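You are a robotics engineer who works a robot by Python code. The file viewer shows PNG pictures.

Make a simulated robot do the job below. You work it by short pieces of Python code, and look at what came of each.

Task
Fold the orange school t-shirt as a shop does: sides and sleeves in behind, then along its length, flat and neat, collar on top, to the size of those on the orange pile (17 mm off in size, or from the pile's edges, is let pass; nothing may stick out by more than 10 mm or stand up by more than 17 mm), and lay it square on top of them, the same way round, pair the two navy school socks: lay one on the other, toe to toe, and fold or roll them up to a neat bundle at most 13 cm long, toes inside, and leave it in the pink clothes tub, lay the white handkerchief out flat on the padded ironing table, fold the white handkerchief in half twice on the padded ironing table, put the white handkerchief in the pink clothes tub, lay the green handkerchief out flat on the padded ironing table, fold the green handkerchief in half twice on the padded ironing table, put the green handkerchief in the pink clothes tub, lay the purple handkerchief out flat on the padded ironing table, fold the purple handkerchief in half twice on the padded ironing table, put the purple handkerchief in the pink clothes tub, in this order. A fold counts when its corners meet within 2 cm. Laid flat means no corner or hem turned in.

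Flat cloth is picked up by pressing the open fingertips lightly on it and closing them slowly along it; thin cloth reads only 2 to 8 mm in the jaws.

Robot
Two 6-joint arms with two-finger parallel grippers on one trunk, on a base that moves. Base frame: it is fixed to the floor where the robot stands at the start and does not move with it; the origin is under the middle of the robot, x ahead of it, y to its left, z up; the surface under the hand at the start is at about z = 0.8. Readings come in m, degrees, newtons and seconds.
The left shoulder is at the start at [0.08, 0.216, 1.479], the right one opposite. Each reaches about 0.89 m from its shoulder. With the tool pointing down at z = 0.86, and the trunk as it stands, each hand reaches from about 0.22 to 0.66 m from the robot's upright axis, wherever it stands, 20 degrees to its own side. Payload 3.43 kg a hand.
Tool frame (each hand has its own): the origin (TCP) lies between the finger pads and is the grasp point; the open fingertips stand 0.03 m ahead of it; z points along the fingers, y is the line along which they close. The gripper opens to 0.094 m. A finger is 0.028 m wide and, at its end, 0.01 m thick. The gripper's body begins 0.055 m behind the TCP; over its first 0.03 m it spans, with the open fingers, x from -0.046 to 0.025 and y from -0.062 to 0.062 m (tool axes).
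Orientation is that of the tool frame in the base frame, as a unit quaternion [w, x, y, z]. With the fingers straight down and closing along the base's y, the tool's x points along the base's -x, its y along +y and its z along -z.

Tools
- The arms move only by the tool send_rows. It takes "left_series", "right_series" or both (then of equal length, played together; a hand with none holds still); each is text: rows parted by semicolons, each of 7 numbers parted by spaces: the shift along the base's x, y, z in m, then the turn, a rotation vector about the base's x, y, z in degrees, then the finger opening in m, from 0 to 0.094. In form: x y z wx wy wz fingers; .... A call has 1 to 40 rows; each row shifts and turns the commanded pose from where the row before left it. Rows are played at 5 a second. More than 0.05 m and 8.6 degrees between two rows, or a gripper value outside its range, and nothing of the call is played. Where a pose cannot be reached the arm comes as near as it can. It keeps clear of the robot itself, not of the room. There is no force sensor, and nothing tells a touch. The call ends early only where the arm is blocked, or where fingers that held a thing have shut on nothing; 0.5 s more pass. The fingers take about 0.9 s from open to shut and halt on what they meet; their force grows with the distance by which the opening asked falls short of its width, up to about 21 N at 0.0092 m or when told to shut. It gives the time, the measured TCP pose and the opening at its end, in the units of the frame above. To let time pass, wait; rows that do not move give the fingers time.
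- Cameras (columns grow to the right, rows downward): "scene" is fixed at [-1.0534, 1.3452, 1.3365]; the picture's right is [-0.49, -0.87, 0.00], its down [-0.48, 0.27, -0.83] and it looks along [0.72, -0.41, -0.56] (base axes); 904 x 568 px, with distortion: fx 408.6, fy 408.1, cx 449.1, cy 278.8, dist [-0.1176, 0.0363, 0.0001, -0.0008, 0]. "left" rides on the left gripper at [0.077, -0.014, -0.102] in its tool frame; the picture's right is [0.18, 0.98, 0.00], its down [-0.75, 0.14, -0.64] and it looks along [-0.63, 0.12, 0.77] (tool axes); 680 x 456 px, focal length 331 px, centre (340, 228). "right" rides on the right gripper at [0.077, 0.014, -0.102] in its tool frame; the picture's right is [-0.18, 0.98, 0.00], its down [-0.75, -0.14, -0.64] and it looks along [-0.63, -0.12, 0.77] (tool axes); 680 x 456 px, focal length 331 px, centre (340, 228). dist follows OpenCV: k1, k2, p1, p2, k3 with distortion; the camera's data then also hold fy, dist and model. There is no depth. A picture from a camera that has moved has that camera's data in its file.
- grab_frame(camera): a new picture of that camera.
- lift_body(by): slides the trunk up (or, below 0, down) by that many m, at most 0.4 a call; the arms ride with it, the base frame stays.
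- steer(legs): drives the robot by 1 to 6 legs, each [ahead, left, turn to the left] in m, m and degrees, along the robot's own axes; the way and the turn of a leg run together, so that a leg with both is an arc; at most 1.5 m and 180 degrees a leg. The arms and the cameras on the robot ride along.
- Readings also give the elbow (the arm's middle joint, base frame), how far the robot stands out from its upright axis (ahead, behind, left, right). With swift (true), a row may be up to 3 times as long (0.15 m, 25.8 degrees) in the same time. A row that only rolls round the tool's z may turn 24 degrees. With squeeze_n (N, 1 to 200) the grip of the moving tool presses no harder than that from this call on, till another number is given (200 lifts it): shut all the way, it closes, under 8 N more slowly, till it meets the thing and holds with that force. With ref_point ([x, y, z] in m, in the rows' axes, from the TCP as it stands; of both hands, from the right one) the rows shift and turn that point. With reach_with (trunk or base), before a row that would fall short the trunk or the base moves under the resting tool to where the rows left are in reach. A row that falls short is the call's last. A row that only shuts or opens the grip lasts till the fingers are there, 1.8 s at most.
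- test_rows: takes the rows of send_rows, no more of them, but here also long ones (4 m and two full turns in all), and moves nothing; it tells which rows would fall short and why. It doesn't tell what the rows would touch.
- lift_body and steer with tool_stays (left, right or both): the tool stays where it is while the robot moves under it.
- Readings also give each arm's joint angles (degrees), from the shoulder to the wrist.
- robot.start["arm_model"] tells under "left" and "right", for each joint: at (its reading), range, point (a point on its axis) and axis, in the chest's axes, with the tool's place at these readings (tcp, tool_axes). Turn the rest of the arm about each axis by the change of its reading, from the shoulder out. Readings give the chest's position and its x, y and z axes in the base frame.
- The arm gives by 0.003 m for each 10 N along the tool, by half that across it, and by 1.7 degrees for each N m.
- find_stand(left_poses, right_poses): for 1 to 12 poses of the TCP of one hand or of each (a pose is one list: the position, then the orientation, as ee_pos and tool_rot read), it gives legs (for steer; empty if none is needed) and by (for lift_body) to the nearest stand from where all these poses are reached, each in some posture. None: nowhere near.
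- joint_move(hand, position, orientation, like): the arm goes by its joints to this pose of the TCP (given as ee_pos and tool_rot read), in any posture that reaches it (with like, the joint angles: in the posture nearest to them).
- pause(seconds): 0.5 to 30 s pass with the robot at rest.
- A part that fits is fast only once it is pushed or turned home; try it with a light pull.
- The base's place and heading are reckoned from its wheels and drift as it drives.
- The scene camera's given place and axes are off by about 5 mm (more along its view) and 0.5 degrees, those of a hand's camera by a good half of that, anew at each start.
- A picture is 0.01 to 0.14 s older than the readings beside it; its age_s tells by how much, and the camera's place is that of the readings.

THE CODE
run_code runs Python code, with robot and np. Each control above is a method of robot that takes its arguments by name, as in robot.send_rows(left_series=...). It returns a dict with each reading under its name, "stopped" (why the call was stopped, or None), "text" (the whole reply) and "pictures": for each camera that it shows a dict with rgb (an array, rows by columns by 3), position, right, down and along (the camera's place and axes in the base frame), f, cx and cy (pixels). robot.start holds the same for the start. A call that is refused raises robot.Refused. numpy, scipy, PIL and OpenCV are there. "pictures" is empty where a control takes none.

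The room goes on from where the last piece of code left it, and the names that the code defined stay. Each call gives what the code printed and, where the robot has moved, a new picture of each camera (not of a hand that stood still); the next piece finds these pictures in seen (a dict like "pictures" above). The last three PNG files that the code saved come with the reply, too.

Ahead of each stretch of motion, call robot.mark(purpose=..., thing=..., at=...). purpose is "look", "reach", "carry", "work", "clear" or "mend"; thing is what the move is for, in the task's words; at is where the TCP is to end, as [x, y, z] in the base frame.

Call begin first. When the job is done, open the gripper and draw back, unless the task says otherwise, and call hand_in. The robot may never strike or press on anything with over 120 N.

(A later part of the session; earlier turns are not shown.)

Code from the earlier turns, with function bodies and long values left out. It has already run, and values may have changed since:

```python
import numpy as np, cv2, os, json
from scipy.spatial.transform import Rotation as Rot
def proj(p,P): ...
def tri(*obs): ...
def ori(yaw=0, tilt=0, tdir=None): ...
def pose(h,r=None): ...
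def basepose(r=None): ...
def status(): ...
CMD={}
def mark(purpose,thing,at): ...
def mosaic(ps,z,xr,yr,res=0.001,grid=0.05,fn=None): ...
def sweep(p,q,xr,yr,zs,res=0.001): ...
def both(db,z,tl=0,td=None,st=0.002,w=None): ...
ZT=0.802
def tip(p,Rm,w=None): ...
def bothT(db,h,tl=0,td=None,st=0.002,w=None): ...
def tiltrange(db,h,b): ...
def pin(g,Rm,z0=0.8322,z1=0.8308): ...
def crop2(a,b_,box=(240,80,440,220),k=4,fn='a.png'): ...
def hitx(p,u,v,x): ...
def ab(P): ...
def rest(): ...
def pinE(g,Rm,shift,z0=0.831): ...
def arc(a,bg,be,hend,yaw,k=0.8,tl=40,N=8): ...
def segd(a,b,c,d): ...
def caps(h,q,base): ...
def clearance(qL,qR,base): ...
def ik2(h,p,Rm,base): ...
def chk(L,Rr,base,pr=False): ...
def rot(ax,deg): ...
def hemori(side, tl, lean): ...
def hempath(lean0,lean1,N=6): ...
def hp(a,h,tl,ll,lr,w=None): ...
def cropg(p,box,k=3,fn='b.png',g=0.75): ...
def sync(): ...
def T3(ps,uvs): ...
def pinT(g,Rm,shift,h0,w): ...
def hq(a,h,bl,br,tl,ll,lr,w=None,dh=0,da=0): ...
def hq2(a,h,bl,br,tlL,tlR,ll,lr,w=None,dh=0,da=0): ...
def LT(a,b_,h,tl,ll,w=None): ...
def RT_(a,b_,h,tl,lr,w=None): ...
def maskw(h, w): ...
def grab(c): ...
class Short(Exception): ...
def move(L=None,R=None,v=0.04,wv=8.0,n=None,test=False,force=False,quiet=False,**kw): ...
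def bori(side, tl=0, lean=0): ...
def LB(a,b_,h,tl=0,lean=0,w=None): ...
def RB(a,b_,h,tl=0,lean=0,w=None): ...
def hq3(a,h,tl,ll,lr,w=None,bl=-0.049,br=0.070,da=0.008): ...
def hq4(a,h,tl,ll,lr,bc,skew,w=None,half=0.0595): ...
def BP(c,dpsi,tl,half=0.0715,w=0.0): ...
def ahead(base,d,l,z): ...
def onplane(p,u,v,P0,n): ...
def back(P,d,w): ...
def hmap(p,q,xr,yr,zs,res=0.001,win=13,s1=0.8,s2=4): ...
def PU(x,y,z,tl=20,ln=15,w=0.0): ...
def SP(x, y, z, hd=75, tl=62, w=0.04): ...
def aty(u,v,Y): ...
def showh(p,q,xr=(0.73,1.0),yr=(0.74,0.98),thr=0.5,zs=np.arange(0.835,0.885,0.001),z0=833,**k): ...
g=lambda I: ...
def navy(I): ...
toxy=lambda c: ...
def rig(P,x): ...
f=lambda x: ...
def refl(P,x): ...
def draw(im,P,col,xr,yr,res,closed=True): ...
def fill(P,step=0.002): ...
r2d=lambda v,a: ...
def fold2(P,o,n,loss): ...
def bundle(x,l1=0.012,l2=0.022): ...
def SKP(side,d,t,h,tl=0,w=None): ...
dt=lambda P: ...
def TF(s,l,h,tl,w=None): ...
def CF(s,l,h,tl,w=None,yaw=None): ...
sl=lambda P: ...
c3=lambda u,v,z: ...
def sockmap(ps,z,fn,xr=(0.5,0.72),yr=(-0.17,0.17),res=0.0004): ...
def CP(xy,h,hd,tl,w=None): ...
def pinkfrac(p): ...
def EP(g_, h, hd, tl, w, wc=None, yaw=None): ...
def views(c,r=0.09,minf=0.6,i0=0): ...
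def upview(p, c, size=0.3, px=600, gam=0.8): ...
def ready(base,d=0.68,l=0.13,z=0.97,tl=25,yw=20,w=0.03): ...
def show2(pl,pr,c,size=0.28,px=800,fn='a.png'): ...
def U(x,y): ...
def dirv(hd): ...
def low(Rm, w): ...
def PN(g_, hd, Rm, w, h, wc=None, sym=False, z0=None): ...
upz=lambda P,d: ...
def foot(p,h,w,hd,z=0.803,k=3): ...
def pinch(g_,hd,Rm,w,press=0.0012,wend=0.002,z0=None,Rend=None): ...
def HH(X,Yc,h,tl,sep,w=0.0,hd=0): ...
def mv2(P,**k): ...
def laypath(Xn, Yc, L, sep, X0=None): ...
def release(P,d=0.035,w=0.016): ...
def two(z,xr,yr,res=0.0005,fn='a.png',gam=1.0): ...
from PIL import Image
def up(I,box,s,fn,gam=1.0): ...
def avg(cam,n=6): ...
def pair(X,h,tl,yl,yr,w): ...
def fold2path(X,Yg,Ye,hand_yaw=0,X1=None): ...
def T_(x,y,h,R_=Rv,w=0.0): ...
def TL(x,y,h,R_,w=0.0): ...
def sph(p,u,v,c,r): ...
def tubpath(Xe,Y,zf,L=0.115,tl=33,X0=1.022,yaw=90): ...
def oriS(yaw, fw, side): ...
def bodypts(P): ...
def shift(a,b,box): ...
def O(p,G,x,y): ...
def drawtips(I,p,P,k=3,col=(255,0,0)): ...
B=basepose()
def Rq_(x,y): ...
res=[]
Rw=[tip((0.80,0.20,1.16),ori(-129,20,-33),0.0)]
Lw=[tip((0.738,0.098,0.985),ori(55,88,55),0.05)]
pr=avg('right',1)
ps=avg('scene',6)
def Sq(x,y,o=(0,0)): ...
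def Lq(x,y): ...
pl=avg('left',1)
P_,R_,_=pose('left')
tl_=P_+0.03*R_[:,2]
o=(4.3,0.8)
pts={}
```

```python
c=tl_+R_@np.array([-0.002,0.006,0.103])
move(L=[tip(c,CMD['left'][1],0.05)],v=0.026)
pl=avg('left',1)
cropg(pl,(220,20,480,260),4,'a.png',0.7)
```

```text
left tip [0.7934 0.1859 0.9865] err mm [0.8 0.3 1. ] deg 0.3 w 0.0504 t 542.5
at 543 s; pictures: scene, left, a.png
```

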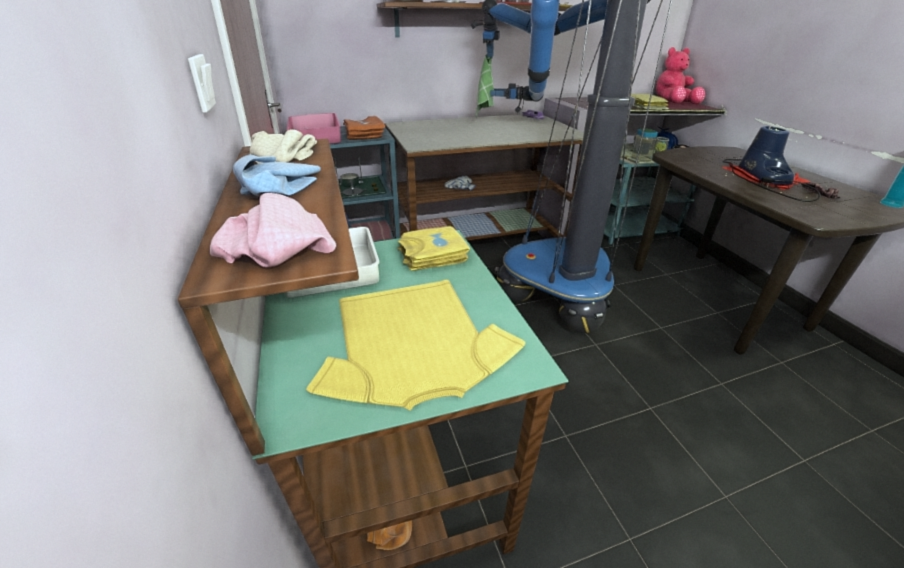

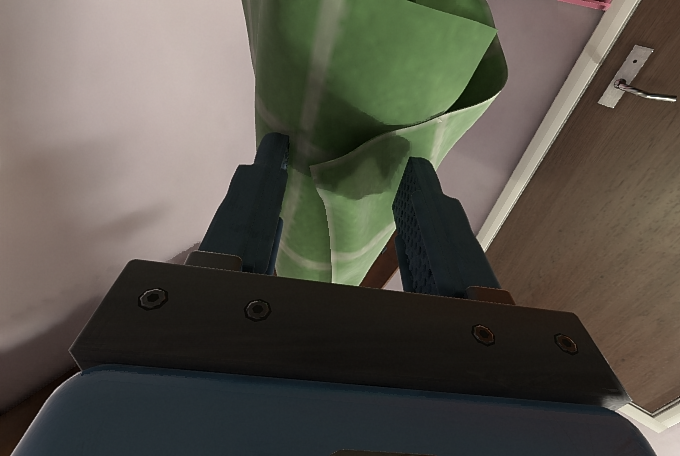

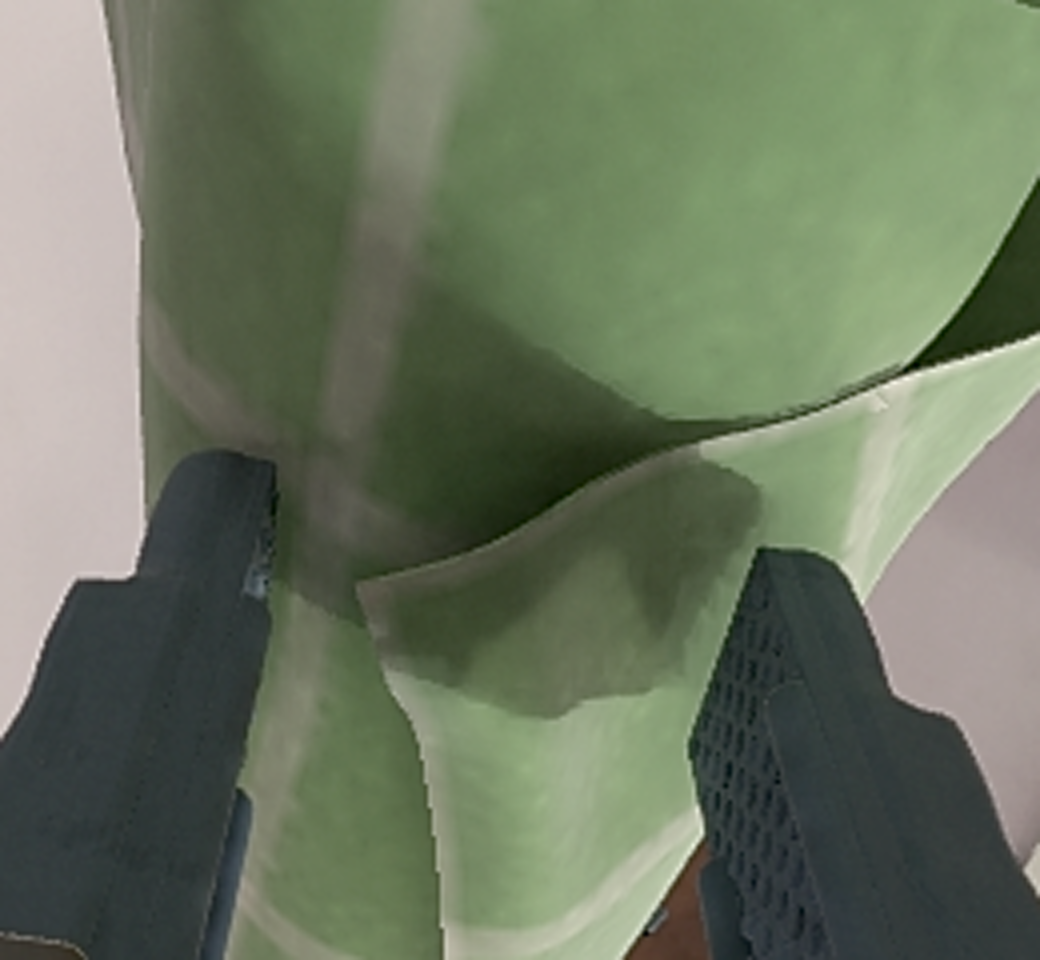

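```python
print(proj(pl,pts['C2']),(309.5,165.5),proj(pl,pts['stripeD']),(443,115))
move(L=[(None,None,0.0),(None,None,0.0)],n=[6,1])
pl=avg('left',1)
cropg(pl,(220,20,480,260),4,'a.png',0.7)
```

```text
[308.8341 171.3895] (309.5, 165.5) [433.4871 115.731 ] (443, 115)
left tip [0.7935 0.185  0.9869] err mm [ 0.9 -0.6  1.4] deg 0.3 w 0.0094 t 545.7
at 546 s; pictures: scene, left, a.png
```

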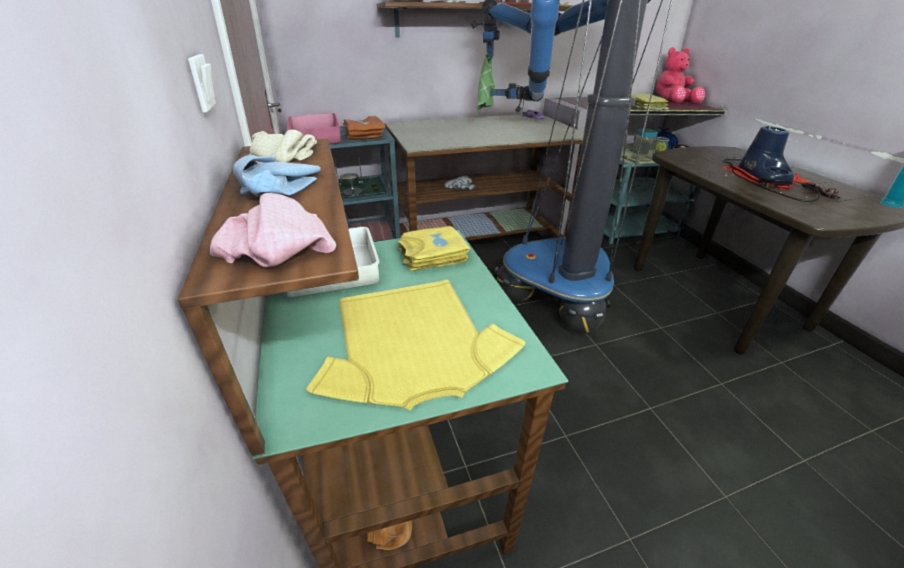

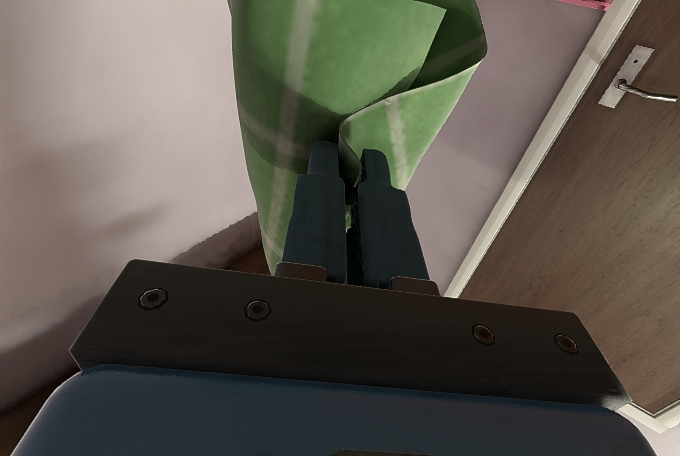

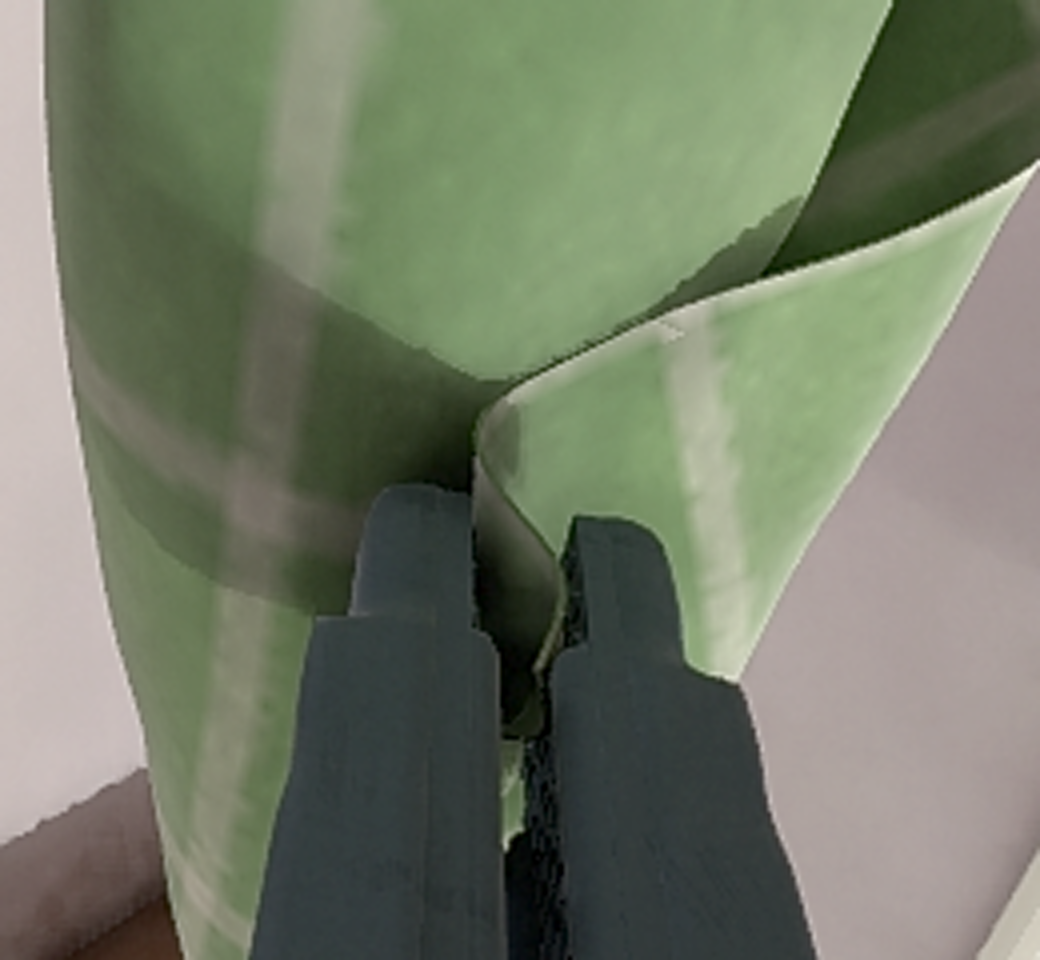

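```python
Rw=[tip((0.80,0.13,1.16),ori(-115,24,-20),0.0),tip((0.80,0.06,1.15),ori(-100,28,-5),0.0),tip((0.80,0.01,1.12),ori(-90,30,10),0.0),tip((0.80,-0.025,1.10),ori(-90,31,18),0.0)]
Lw=[tip((0.765,0.20,1.0),ori(22,86,22),0.0),tip((0.77,0.20,1.035),ori(-30,70,0),0.0),tip((0.79,0.19,1.07),ori(-65,48,0),0.0),tip((0.80,0.18,1.10),ori(-90,30,0),0.0)]
B=basepose(); print(chk(Lw,Rw,B,True))
print([round(float(np.linalg.norm((a[0]+0.03*a[1][:,2])-(b[0]+0.03*b[1][:,2]))),3) for a,b in zip(Lw,Rw)])
mark('work','green handkerchief: spread it',Lw[-1][0])
move(L=Lw,R=Rw,v=0.03)
robot.pause(seconds=0.5)
pl=avg('left',1); pr=avg('right',1); ps=avg('scene',4)
cropg(ps,(470,40,560,125),10,'b.png',0.7)
```

```text
[-22.  -6.   0.  89. -91. -44.  96.] [ -39.   48.    0.   74.  -21. -108.  145.] (0, 0, 134)
[ -5. -10.   0. 111. -10. -31. -20.] [ -32.   36.    0.   94.  -17. -106.  124.] (0, 0, 123)
[ -6.   5.   0. 116.  -5. -73. -60.] [ -25.   27.    0.  102.   -7. -100.  111.] (0, 0, 75)
[  -6.   20.    0.  110.   -3. -100.  -85.] [-18.  23.   0. 105.  -0. -97. 108.] (0, 0, 78)
[(0, 0, 134), (0, 0, 123), (0, 0, 75), (0, 0, 78)]
[0.178, 0.184, 0.187, 0.205]
left tip [0.8012 0.1785 1.1004] err mm [ 1.2 -1.3  0.4] deg 0.4 w 0.0019 t 551.2
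right tip [ 0.7992 -0.0256  1.1003] err mm [-0.8 -0.4  0.3] deg 0.5 w 0.0018 t 551.2
at 552 s; pictures: scene, right, left, b.png
```

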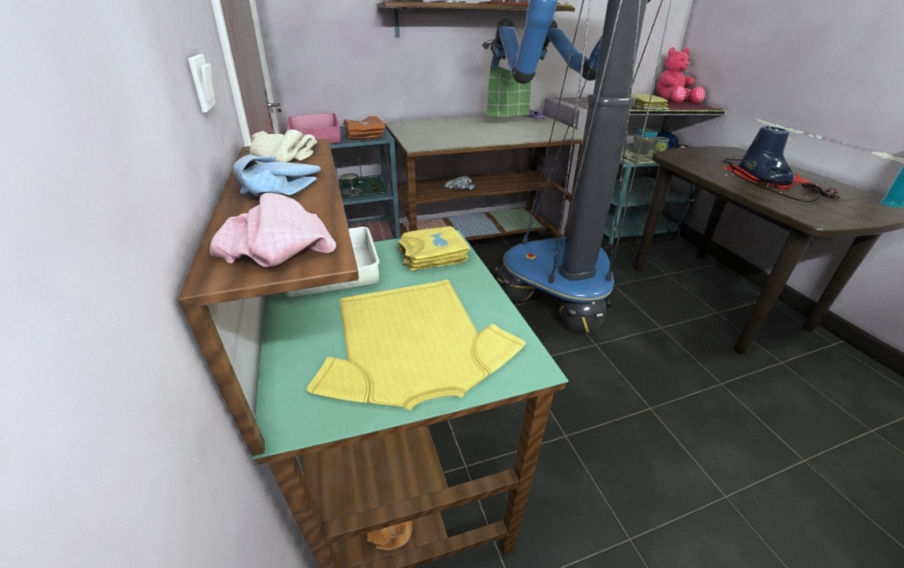

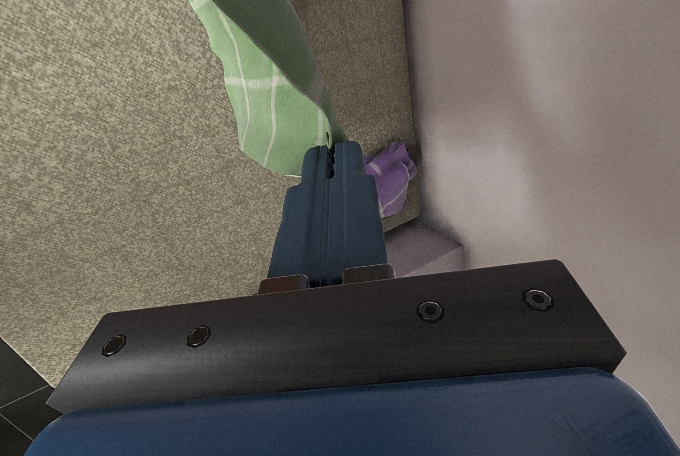

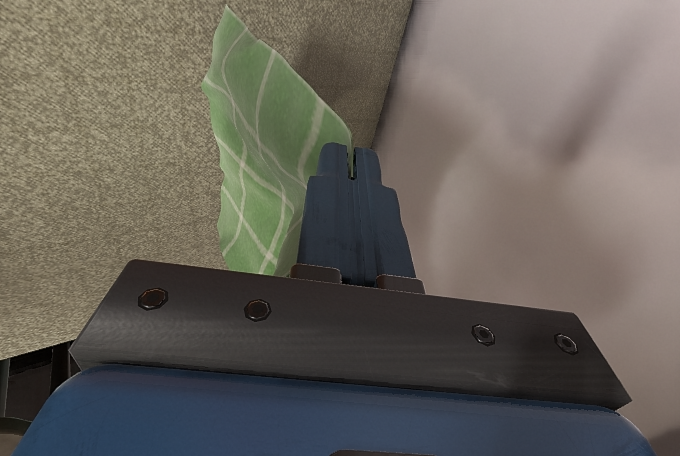

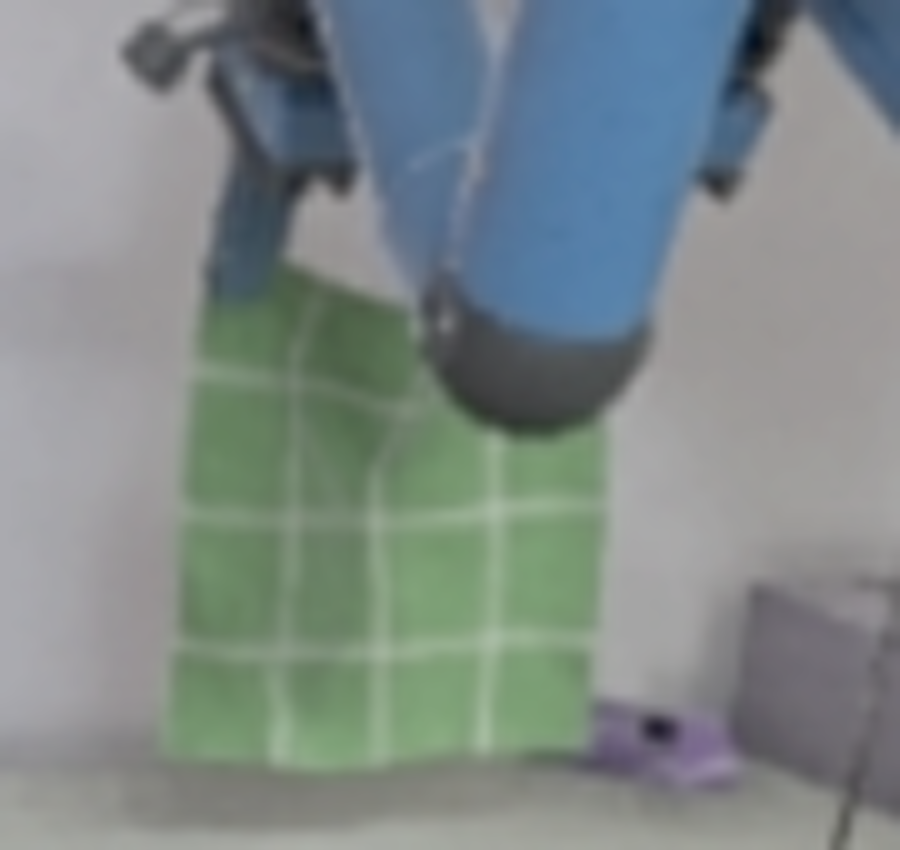

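```python
def H2(X,Yc,h,tl,sep,w=0.0,inw=8):
    return tip((X,Yc+sep/2,ZT+h),ori(-90,tl,0),w),tip((X,Yc-sep/2,ZT+h),oriS(0,tl,inw)@np.linalg.inv(ori(0))@ori(-90),w)
print(np.round(H2(0.8,0.07,0.3,30,0.22)[1][1],2),np.round(CMD['right'][1],2))
def lay2(Xn,Yc,L,sep,f=H2):
    X0=Xn+L+0.065; k=L/0.225
    return [f(X0,Yc,L+0.012,28,sep),f(X0-0.025,Yc,L-0.002,30,sep),f(X0-0.065,Yc,L-0.016,31,sep),f(Xn+0.175*k,Yc,0.18*k,33,sep),f(Xn+0.115*k,Yc,0.135*k,36,sep),f(Xn+0.06*k,Yc,0.082*k,40,sep),f(Xn+0.02*k,Yc,0.038*k,44,sep),f(Xn,Yc,0.018,46,sep)]
LP=lay2(0.60,0.075,0.243,0.225)
print(chk([p[0] for p in LP],[p[1] for p in LP],B))
mark('carry','green handkerchief: lay it out flat',LP[-1][1][0])
mv2(LP[:1],v=0.03)
pl=avg('left',1); pr=avg('right',1); ps=avg('scene',4)
cropg(ps,(470,40,560,125),10,'b.png',0.7)
```

```text
[[-0.04  0.87  0.5 ]
 [ 0.99 -0.04  0.13]
 [ 0.13  0.5  -0.86]] [[-0.04  0.87  0.49]
 [ 0.99 -0.04  0.16]
 [ 0.16  0.49 -0.86]]
[(0, 0, 94), (0, 0, 94), (0, 0, 94), (0, 0, 94), (0, 0, 94), (0, 0, 94), (0, 0, 93), (0, 0, 93)]
left tip [0.9087 0.1869 1.0577] err mm [ 0.7 -0.5  0.7] deg 0.2 w 0.0019 t 554.2
right tip [ 0.9082 -0.0376  1.0572] err mm [ 0.2 -0.   0.2] deg 0.3 w 0.0018 t 554.2
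at 555 s; pictures: scene, right, left, b.png
```

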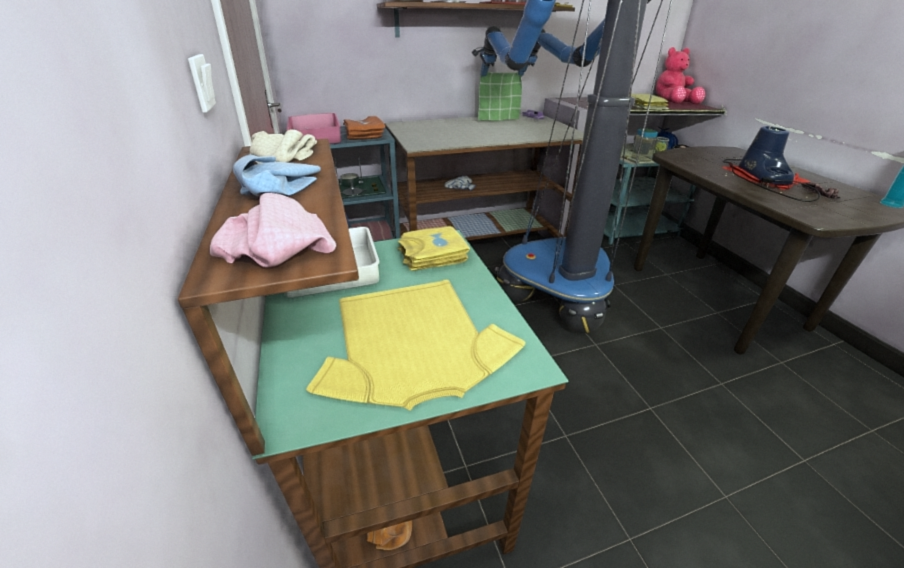

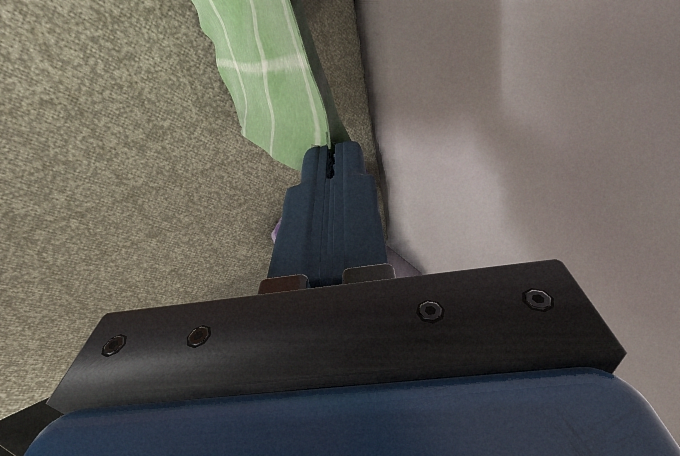

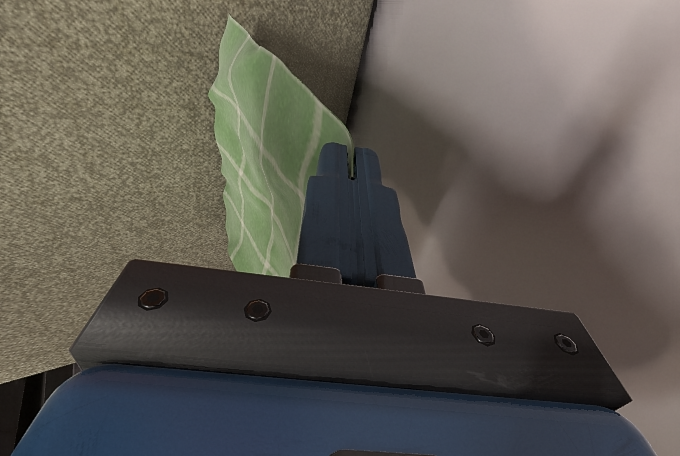

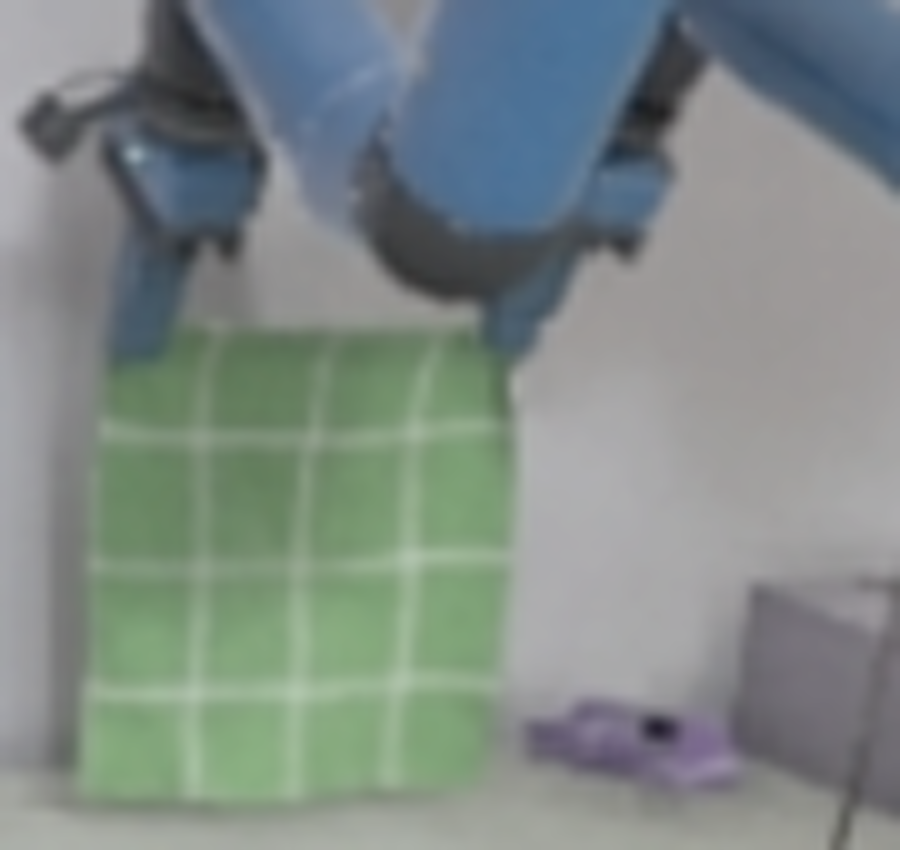

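```python
import inspect
status()
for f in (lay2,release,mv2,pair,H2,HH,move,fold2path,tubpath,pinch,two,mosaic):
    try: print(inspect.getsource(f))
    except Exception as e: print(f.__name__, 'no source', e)
for a in LP: print(np.round(tip(*a[0]),3),np.round(tip(*a[1]),3))
```

```text
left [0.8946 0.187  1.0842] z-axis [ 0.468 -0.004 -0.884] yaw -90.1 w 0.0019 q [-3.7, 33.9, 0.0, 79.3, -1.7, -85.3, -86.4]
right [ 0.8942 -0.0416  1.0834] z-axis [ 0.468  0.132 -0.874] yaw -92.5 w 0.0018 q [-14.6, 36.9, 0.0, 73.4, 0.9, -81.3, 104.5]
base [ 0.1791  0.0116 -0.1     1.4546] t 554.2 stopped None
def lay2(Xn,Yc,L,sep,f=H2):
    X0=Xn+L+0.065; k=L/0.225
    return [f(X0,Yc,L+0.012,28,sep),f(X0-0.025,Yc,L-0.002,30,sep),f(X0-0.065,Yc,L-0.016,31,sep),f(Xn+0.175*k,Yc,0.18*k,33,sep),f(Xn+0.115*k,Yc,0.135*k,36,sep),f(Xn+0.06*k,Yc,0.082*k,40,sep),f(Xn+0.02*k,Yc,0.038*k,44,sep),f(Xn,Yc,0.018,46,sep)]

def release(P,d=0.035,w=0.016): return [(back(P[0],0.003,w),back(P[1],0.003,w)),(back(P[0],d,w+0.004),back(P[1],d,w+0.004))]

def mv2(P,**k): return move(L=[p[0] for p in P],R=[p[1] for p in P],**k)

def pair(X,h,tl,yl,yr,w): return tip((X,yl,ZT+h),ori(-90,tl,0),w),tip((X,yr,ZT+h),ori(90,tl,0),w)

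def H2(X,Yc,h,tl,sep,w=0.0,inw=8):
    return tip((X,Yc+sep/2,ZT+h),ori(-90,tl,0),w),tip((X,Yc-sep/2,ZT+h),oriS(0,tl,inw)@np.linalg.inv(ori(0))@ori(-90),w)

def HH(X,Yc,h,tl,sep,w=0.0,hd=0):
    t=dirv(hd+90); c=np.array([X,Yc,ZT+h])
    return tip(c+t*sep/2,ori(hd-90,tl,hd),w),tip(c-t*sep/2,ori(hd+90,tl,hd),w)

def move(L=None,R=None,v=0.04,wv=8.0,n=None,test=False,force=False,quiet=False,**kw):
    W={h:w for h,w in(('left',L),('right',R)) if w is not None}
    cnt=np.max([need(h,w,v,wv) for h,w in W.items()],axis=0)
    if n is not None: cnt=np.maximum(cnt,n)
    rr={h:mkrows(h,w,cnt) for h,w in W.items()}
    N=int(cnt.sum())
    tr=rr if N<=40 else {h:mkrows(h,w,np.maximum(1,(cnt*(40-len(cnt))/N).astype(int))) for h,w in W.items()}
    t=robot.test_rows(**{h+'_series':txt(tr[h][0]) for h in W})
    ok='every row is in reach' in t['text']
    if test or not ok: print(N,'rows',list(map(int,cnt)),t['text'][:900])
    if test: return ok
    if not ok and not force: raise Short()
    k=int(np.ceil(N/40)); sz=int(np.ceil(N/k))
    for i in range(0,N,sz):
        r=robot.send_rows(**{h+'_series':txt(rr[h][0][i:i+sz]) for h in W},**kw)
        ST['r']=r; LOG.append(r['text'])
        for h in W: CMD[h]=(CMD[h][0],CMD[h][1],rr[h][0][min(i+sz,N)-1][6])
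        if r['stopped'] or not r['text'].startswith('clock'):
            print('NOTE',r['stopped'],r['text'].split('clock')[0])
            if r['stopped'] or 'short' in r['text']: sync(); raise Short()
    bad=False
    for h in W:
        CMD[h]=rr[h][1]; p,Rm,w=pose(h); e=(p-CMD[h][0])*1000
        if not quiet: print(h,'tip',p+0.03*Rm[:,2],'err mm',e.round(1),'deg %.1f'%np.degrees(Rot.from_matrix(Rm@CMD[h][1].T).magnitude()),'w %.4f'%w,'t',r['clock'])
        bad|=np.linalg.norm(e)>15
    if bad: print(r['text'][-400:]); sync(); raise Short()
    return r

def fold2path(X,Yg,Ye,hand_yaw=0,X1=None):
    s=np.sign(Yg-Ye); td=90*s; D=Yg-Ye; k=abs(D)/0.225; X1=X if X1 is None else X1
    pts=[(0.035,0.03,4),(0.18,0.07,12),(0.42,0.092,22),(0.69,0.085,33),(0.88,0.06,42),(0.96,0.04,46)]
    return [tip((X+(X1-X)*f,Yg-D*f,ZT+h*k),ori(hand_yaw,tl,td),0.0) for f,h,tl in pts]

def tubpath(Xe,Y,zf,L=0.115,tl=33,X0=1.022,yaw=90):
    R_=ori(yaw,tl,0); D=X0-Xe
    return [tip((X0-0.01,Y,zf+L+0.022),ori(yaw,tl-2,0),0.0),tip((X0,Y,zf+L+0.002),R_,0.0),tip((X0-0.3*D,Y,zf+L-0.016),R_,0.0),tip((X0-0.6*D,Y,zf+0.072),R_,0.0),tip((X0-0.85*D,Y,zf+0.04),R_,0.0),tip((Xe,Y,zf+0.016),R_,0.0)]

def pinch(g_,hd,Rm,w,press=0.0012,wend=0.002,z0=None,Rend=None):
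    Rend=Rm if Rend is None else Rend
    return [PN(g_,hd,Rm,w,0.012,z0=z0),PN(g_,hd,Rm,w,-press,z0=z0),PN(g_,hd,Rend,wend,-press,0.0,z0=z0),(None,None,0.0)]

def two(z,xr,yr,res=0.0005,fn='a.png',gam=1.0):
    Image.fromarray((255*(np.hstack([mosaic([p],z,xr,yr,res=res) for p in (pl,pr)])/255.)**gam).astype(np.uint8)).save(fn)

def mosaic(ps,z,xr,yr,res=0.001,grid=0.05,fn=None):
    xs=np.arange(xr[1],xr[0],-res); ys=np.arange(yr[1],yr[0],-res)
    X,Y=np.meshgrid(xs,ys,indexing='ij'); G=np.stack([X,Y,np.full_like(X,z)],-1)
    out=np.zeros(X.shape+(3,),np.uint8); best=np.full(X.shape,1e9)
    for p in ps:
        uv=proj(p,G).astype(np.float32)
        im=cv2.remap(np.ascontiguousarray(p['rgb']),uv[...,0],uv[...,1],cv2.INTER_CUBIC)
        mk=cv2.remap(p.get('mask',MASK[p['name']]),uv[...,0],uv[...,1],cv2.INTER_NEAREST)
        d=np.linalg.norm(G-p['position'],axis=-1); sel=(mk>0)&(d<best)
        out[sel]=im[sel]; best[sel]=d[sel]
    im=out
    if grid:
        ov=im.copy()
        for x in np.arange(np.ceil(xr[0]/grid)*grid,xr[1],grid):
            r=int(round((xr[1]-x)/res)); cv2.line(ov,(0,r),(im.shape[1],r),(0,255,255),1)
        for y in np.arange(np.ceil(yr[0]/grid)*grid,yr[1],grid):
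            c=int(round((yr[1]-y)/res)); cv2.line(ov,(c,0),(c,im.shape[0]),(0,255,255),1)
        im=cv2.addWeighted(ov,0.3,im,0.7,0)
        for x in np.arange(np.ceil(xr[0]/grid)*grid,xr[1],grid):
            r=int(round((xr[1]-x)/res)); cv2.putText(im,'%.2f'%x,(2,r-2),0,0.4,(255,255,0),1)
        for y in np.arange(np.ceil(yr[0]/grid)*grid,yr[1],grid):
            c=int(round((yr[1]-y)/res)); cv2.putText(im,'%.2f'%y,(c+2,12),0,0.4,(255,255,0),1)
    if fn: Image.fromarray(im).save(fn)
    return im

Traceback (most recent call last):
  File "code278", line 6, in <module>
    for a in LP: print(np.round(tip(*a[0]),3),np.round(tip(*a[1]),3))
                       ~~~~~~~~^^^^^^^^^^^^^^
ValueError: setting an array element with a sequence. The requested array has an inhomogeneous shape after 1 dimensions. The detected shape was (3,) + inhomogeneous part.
at 555 s; pictures: none, as the robot has not moved
```

```python
for a in LP: print([ (np.round(b[0]+0.03*b[1][:,2],3)) for b in a])
ps=robot.grab_frame(camera='scene')['pictures']['scene']
Image.fromarray(ps['rgb']).save('a.png')
```

```text
[array([0.908, 0.188, 1.057]), array([ 0.908, -0.038,  1.057])]
[array([0.883, 0.188, 1.043]), array([ 0.883, -0.038,  1.043])]
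[array([0.843, 0.188, 1.029]), array([ 0.843, -0.038,  1.029])]
[array([0.789, 0.188, 0.996]), array([ 0.789, -0.038,  0.996])]
[array([0.724, 0.188, 0.948]), array([ 0.724, -0.038,  0.948])]
[array([0.665, 0.188, 0.891]), array([ 0.665, -0.038,  0.891])]
[array([0.622, 0.188, 0.843]), array([ 0.622, -0.038,  0.843])]
[array([0.6  , 0.188, 0.82 ]), array([ 0.6  , -0.038,  0.82 ])]
at 555 s; pictures: a.png
```

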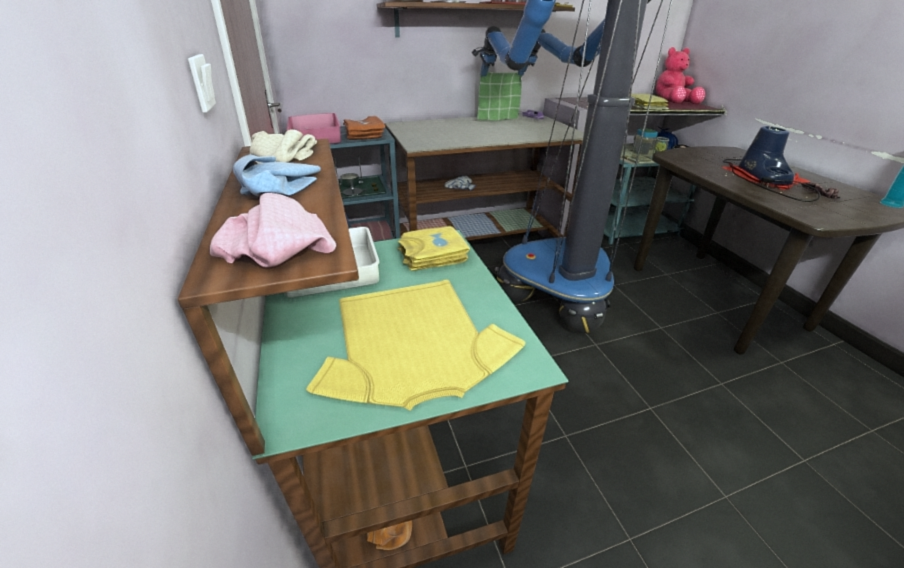

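```python
mark('carry','green handkerchief',(0.6,0.075,0.84))
r=mv2(LP[1:],v=0.03)
pl=grab('left');pr=grab('right');ps=grab('scene')
two(ZT+0.002,(0.55,0.97),(-0.13,0.28),res=0.0006)
Image.fromarray(np.hstack([pl['rgb'],pr['rgb']])).save('b.png')
```

```text
left tip [0.6002 0.1865 0.8209] err mm [ 0.3 -0.9  1. ] deg 0.3 w 0.0019 t 559.5
right tip [ 0.5996 -0.0385  0.8202] err mm [-0.3 -1.1  0.2] deg 0.3 w 0.0018 t 559.5
at 560 s; pictures: scene, right, left, a.png, b.png
```

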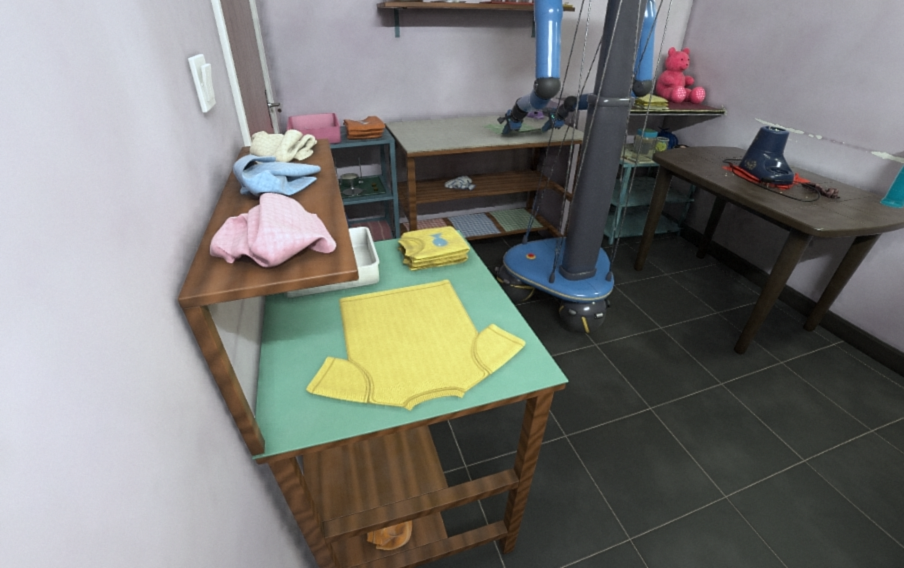

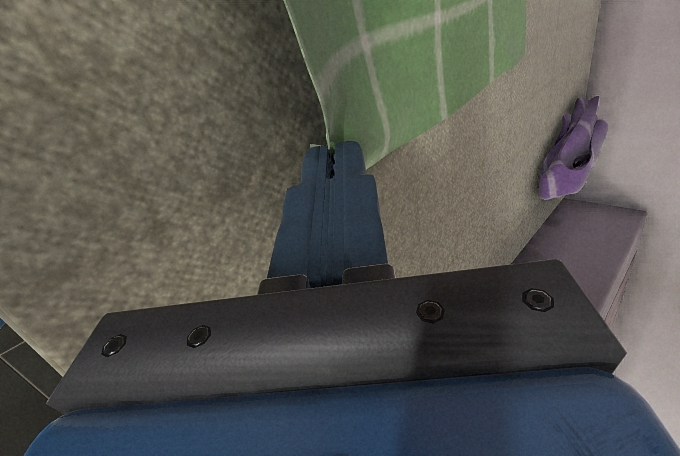

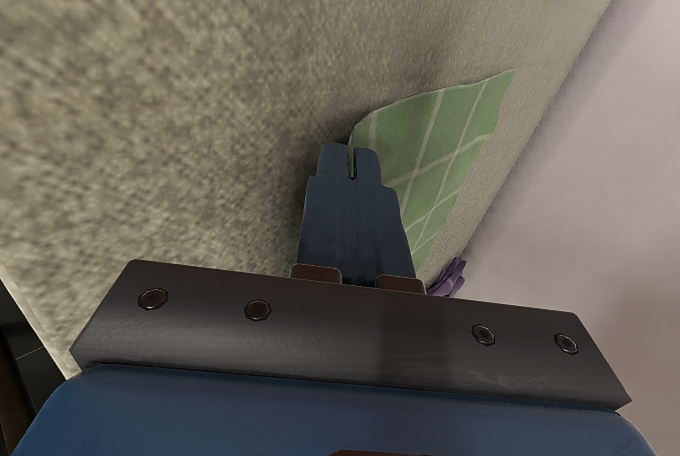

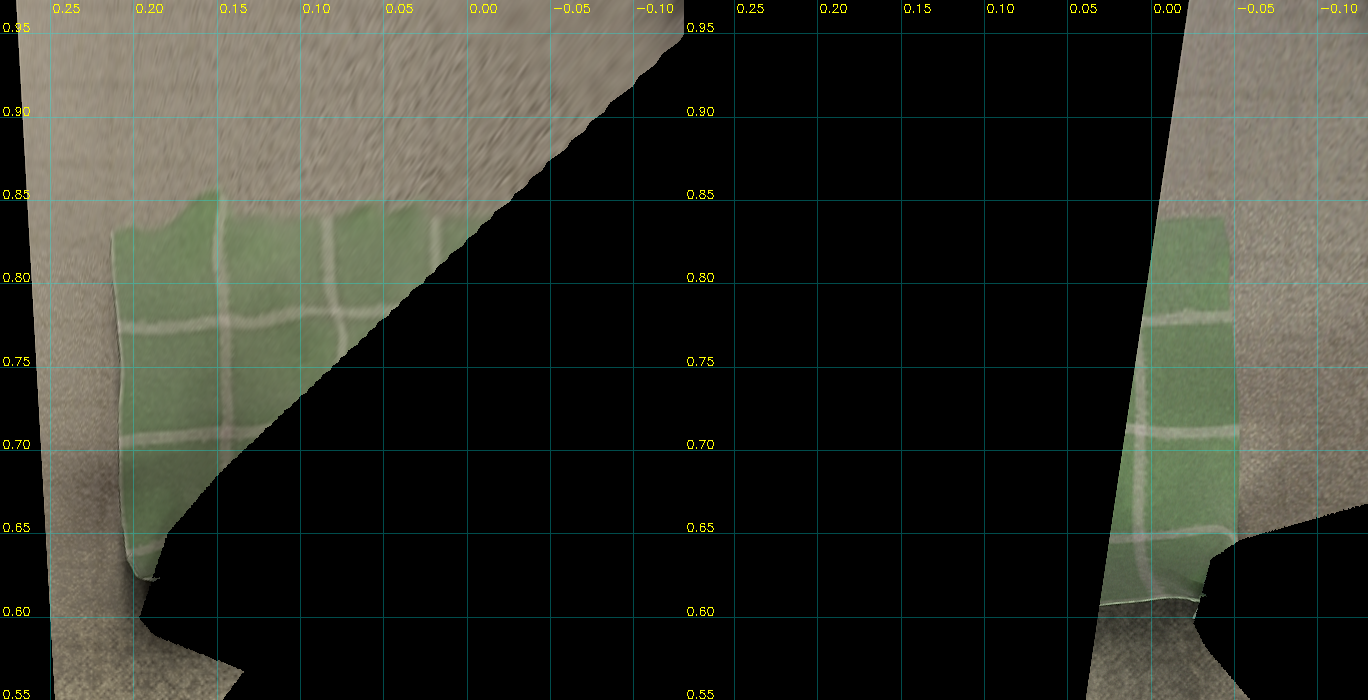

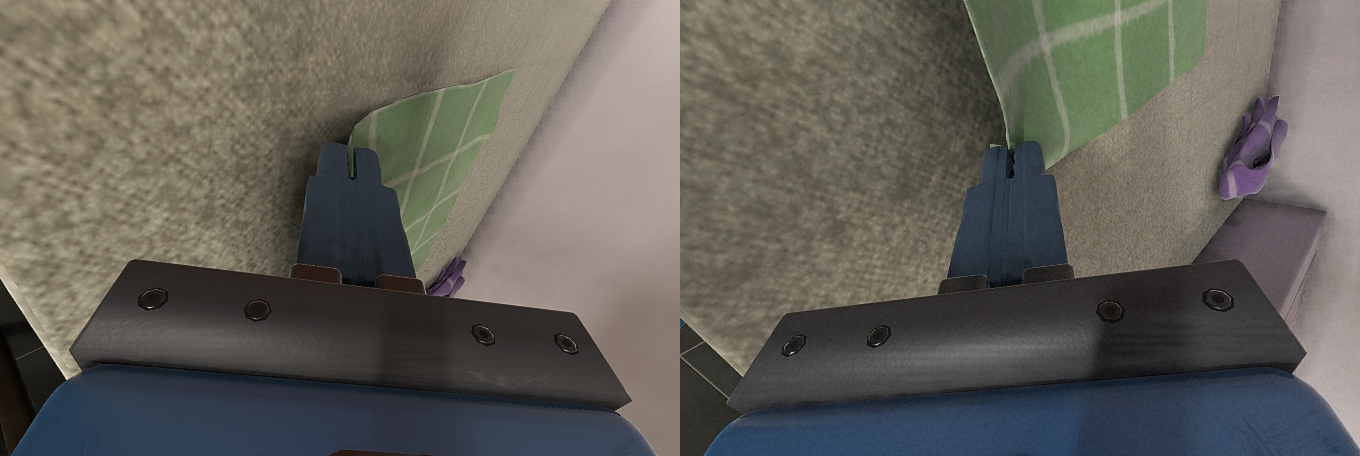

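```python
RL=release(LP[-1])
A1=(tip((0.60,0.195,0.90),ori(-85,38,0),0.022),tip((0.60,-0.045,0.90),ori(-70,38,0),0.022))
A2=(tip((0.68,0.20,0.98),ori(-45,18,0),0.04),tip((0.68,-0.045,0.98),ori(35,18,0),0.04))
print(chk([a[0] for a in RL+[A1,A2]],[a[1] for a in RL+[A1,A2]],(0.179,0.012,0,1.4546),True))
mv2(RL+[A1,A2],n=[2,3,2,3],test=True)
for cz in (1.45,1.40,1.36,1.32):
    P=HH(0.82,0.085,0.001,0,0.23,0.04); print(cz,chk([P[0]],[P[1]],(0.179,0.012,0,cz),True))
```

```text
[-13. -25.   0.  99. -19. -30. -64.] [-39. -18.   0.  94. -35. -38. 149.] (0, 0, 94)
[-15. -30.   0. 105. -21. -33. -62.] [-42. -23.   0. 101. -35. -42. 151.] (0, 0, 98)
[ -9. -25.   0. 117.  -7. -55. -73.] [-39. -16.   0. 111. -25. -65. 113.] (0, 0, 94)
[ -5.   2.   0. 115.  -1. -99. -41.] [-24.   7.   0. 109.  -7. -99. -13.] (0, 0, 97)
[(0, 0, 94), (0, 0, 98), (0, 0, 94), (0, 0, 97)]
23 rows [2, 3, 4, 14] every row is in reach
[ -3.  48.   0.  12.   0. -58. -87.] [-17.  48.   0.  12.   0. -55. -73.] (9, 25, 143)
1.45 [(9, 25, 143)]
[ -3.  40.   0.  37.   0. -77. -87.] [-17.  52.   0.  12.  -0. -64. -73.] (0, 4, 137)
1.4 [(0, 4, 137)]
[ -3.  37.   0.  50.   0. -87. -87.] [-17.  45.   0.  36.  -0. -80. -73.] (0, 0, 136)
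1.36 [(0, 0, 136)]
[ -3.  36.   0.  59.   0. -95. -87.] [-17.  42.   0.  48.  -0. -90. -73.] (0, 0, 136)
1.32 [(0, 0, 136)]
at 560 s; pictures: scene
```

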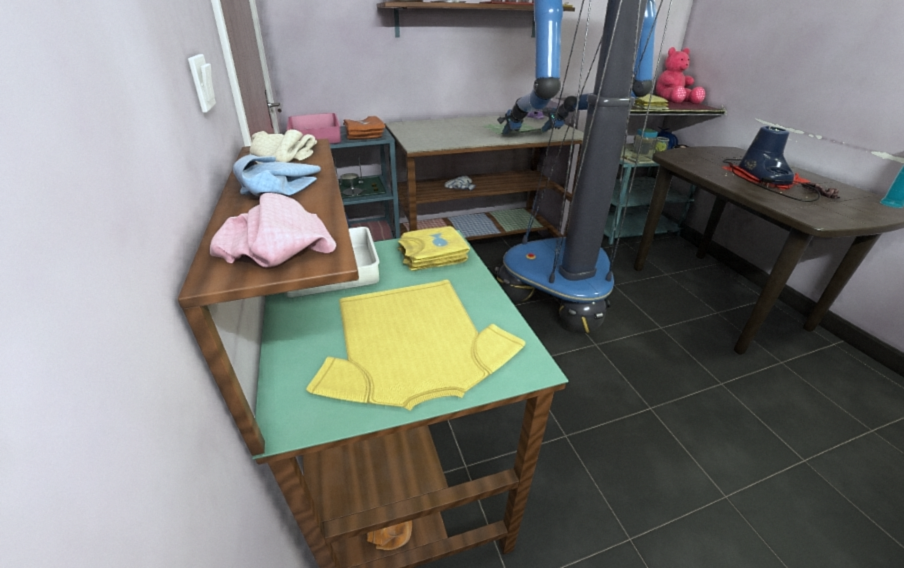

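```python
mark('clear','green handkerchief',(0.68,0.075,1.0))
A2=(tip((0.68,0.19,0.975),ori(-40,20,0),0.04),tip((0.68,-0.035,0.975),ori(35,20,0),0.04))
r=mv2(RL+[A1,A2],n=[2,3,2,3])
pl=avg('left',3);pr=avg('right',3)
two(ZT+0.002,(0.53,0.90),(-0.11,0.26),res=0.0005)
```

```text
left tip [0.6804 0.1892 0.976 ] err mm [ 0.4 -0.6  1. ] deg 0.5 w 0.0387 t 565.0
right tip [ 0.6791 -0.0372  0.9757] err mm [-1.1 -2.2  0.6] deg 0.3 w 0.0406 t 565.0
at 565 s; pictures: scene, right, left, a.png
```

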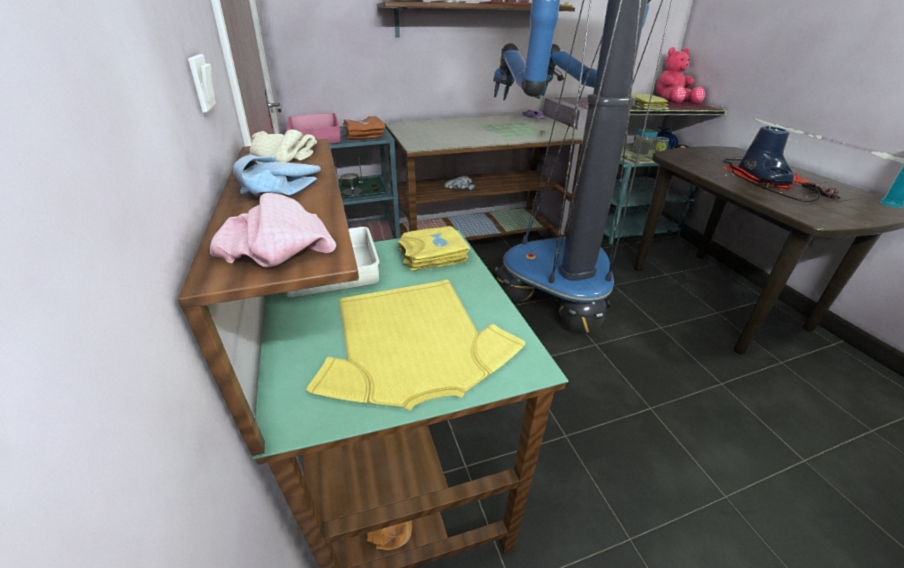

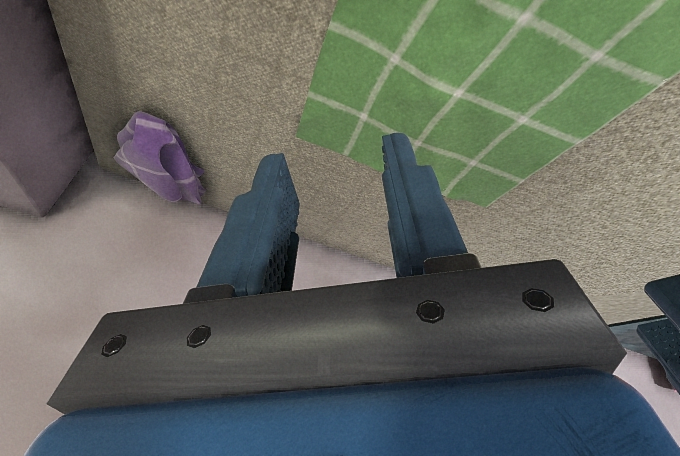

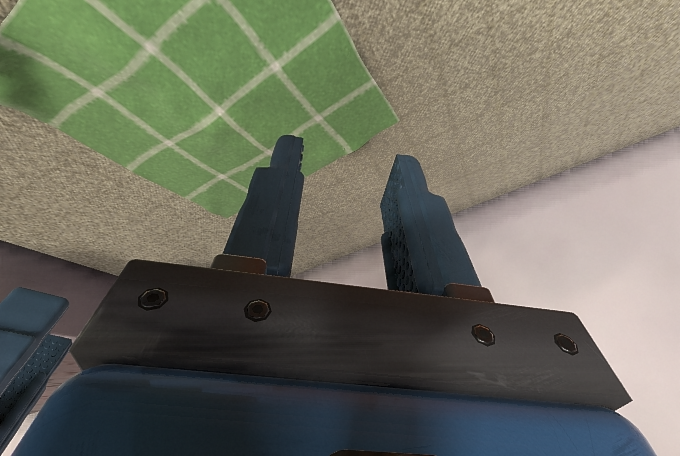

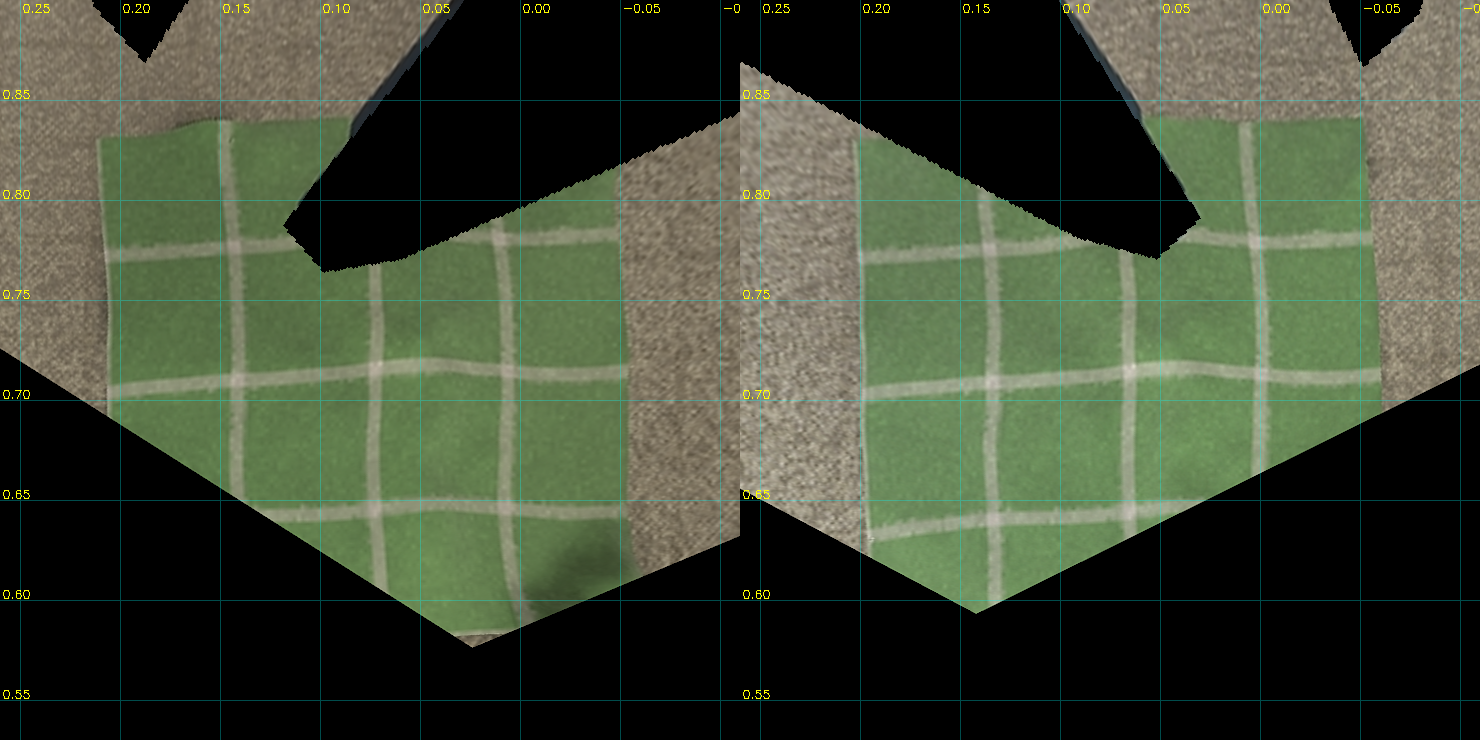

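```python
ps=avg('scene',8)
cropg(ps,(470,105,560,150),12,'b.png',0.9)
for q in [(0.575,0.2),(0.583,-0.055),(0.83,0.207),(0.84,-0.05)]: print(q,(proj(ps,np.array([*q,ZT]))+[4.3,0.8]-[470,105])*12)
```

```text
(0.575, 0.2) [505.4323 407.7098]
(0.583, -0.055) [1033.3539  367.4381]
(0.83, 0.207) [264.3397 270.2411]
(0.84, -0.05) [757.101  235.1082]
at 565 s; pictures: b.png
```

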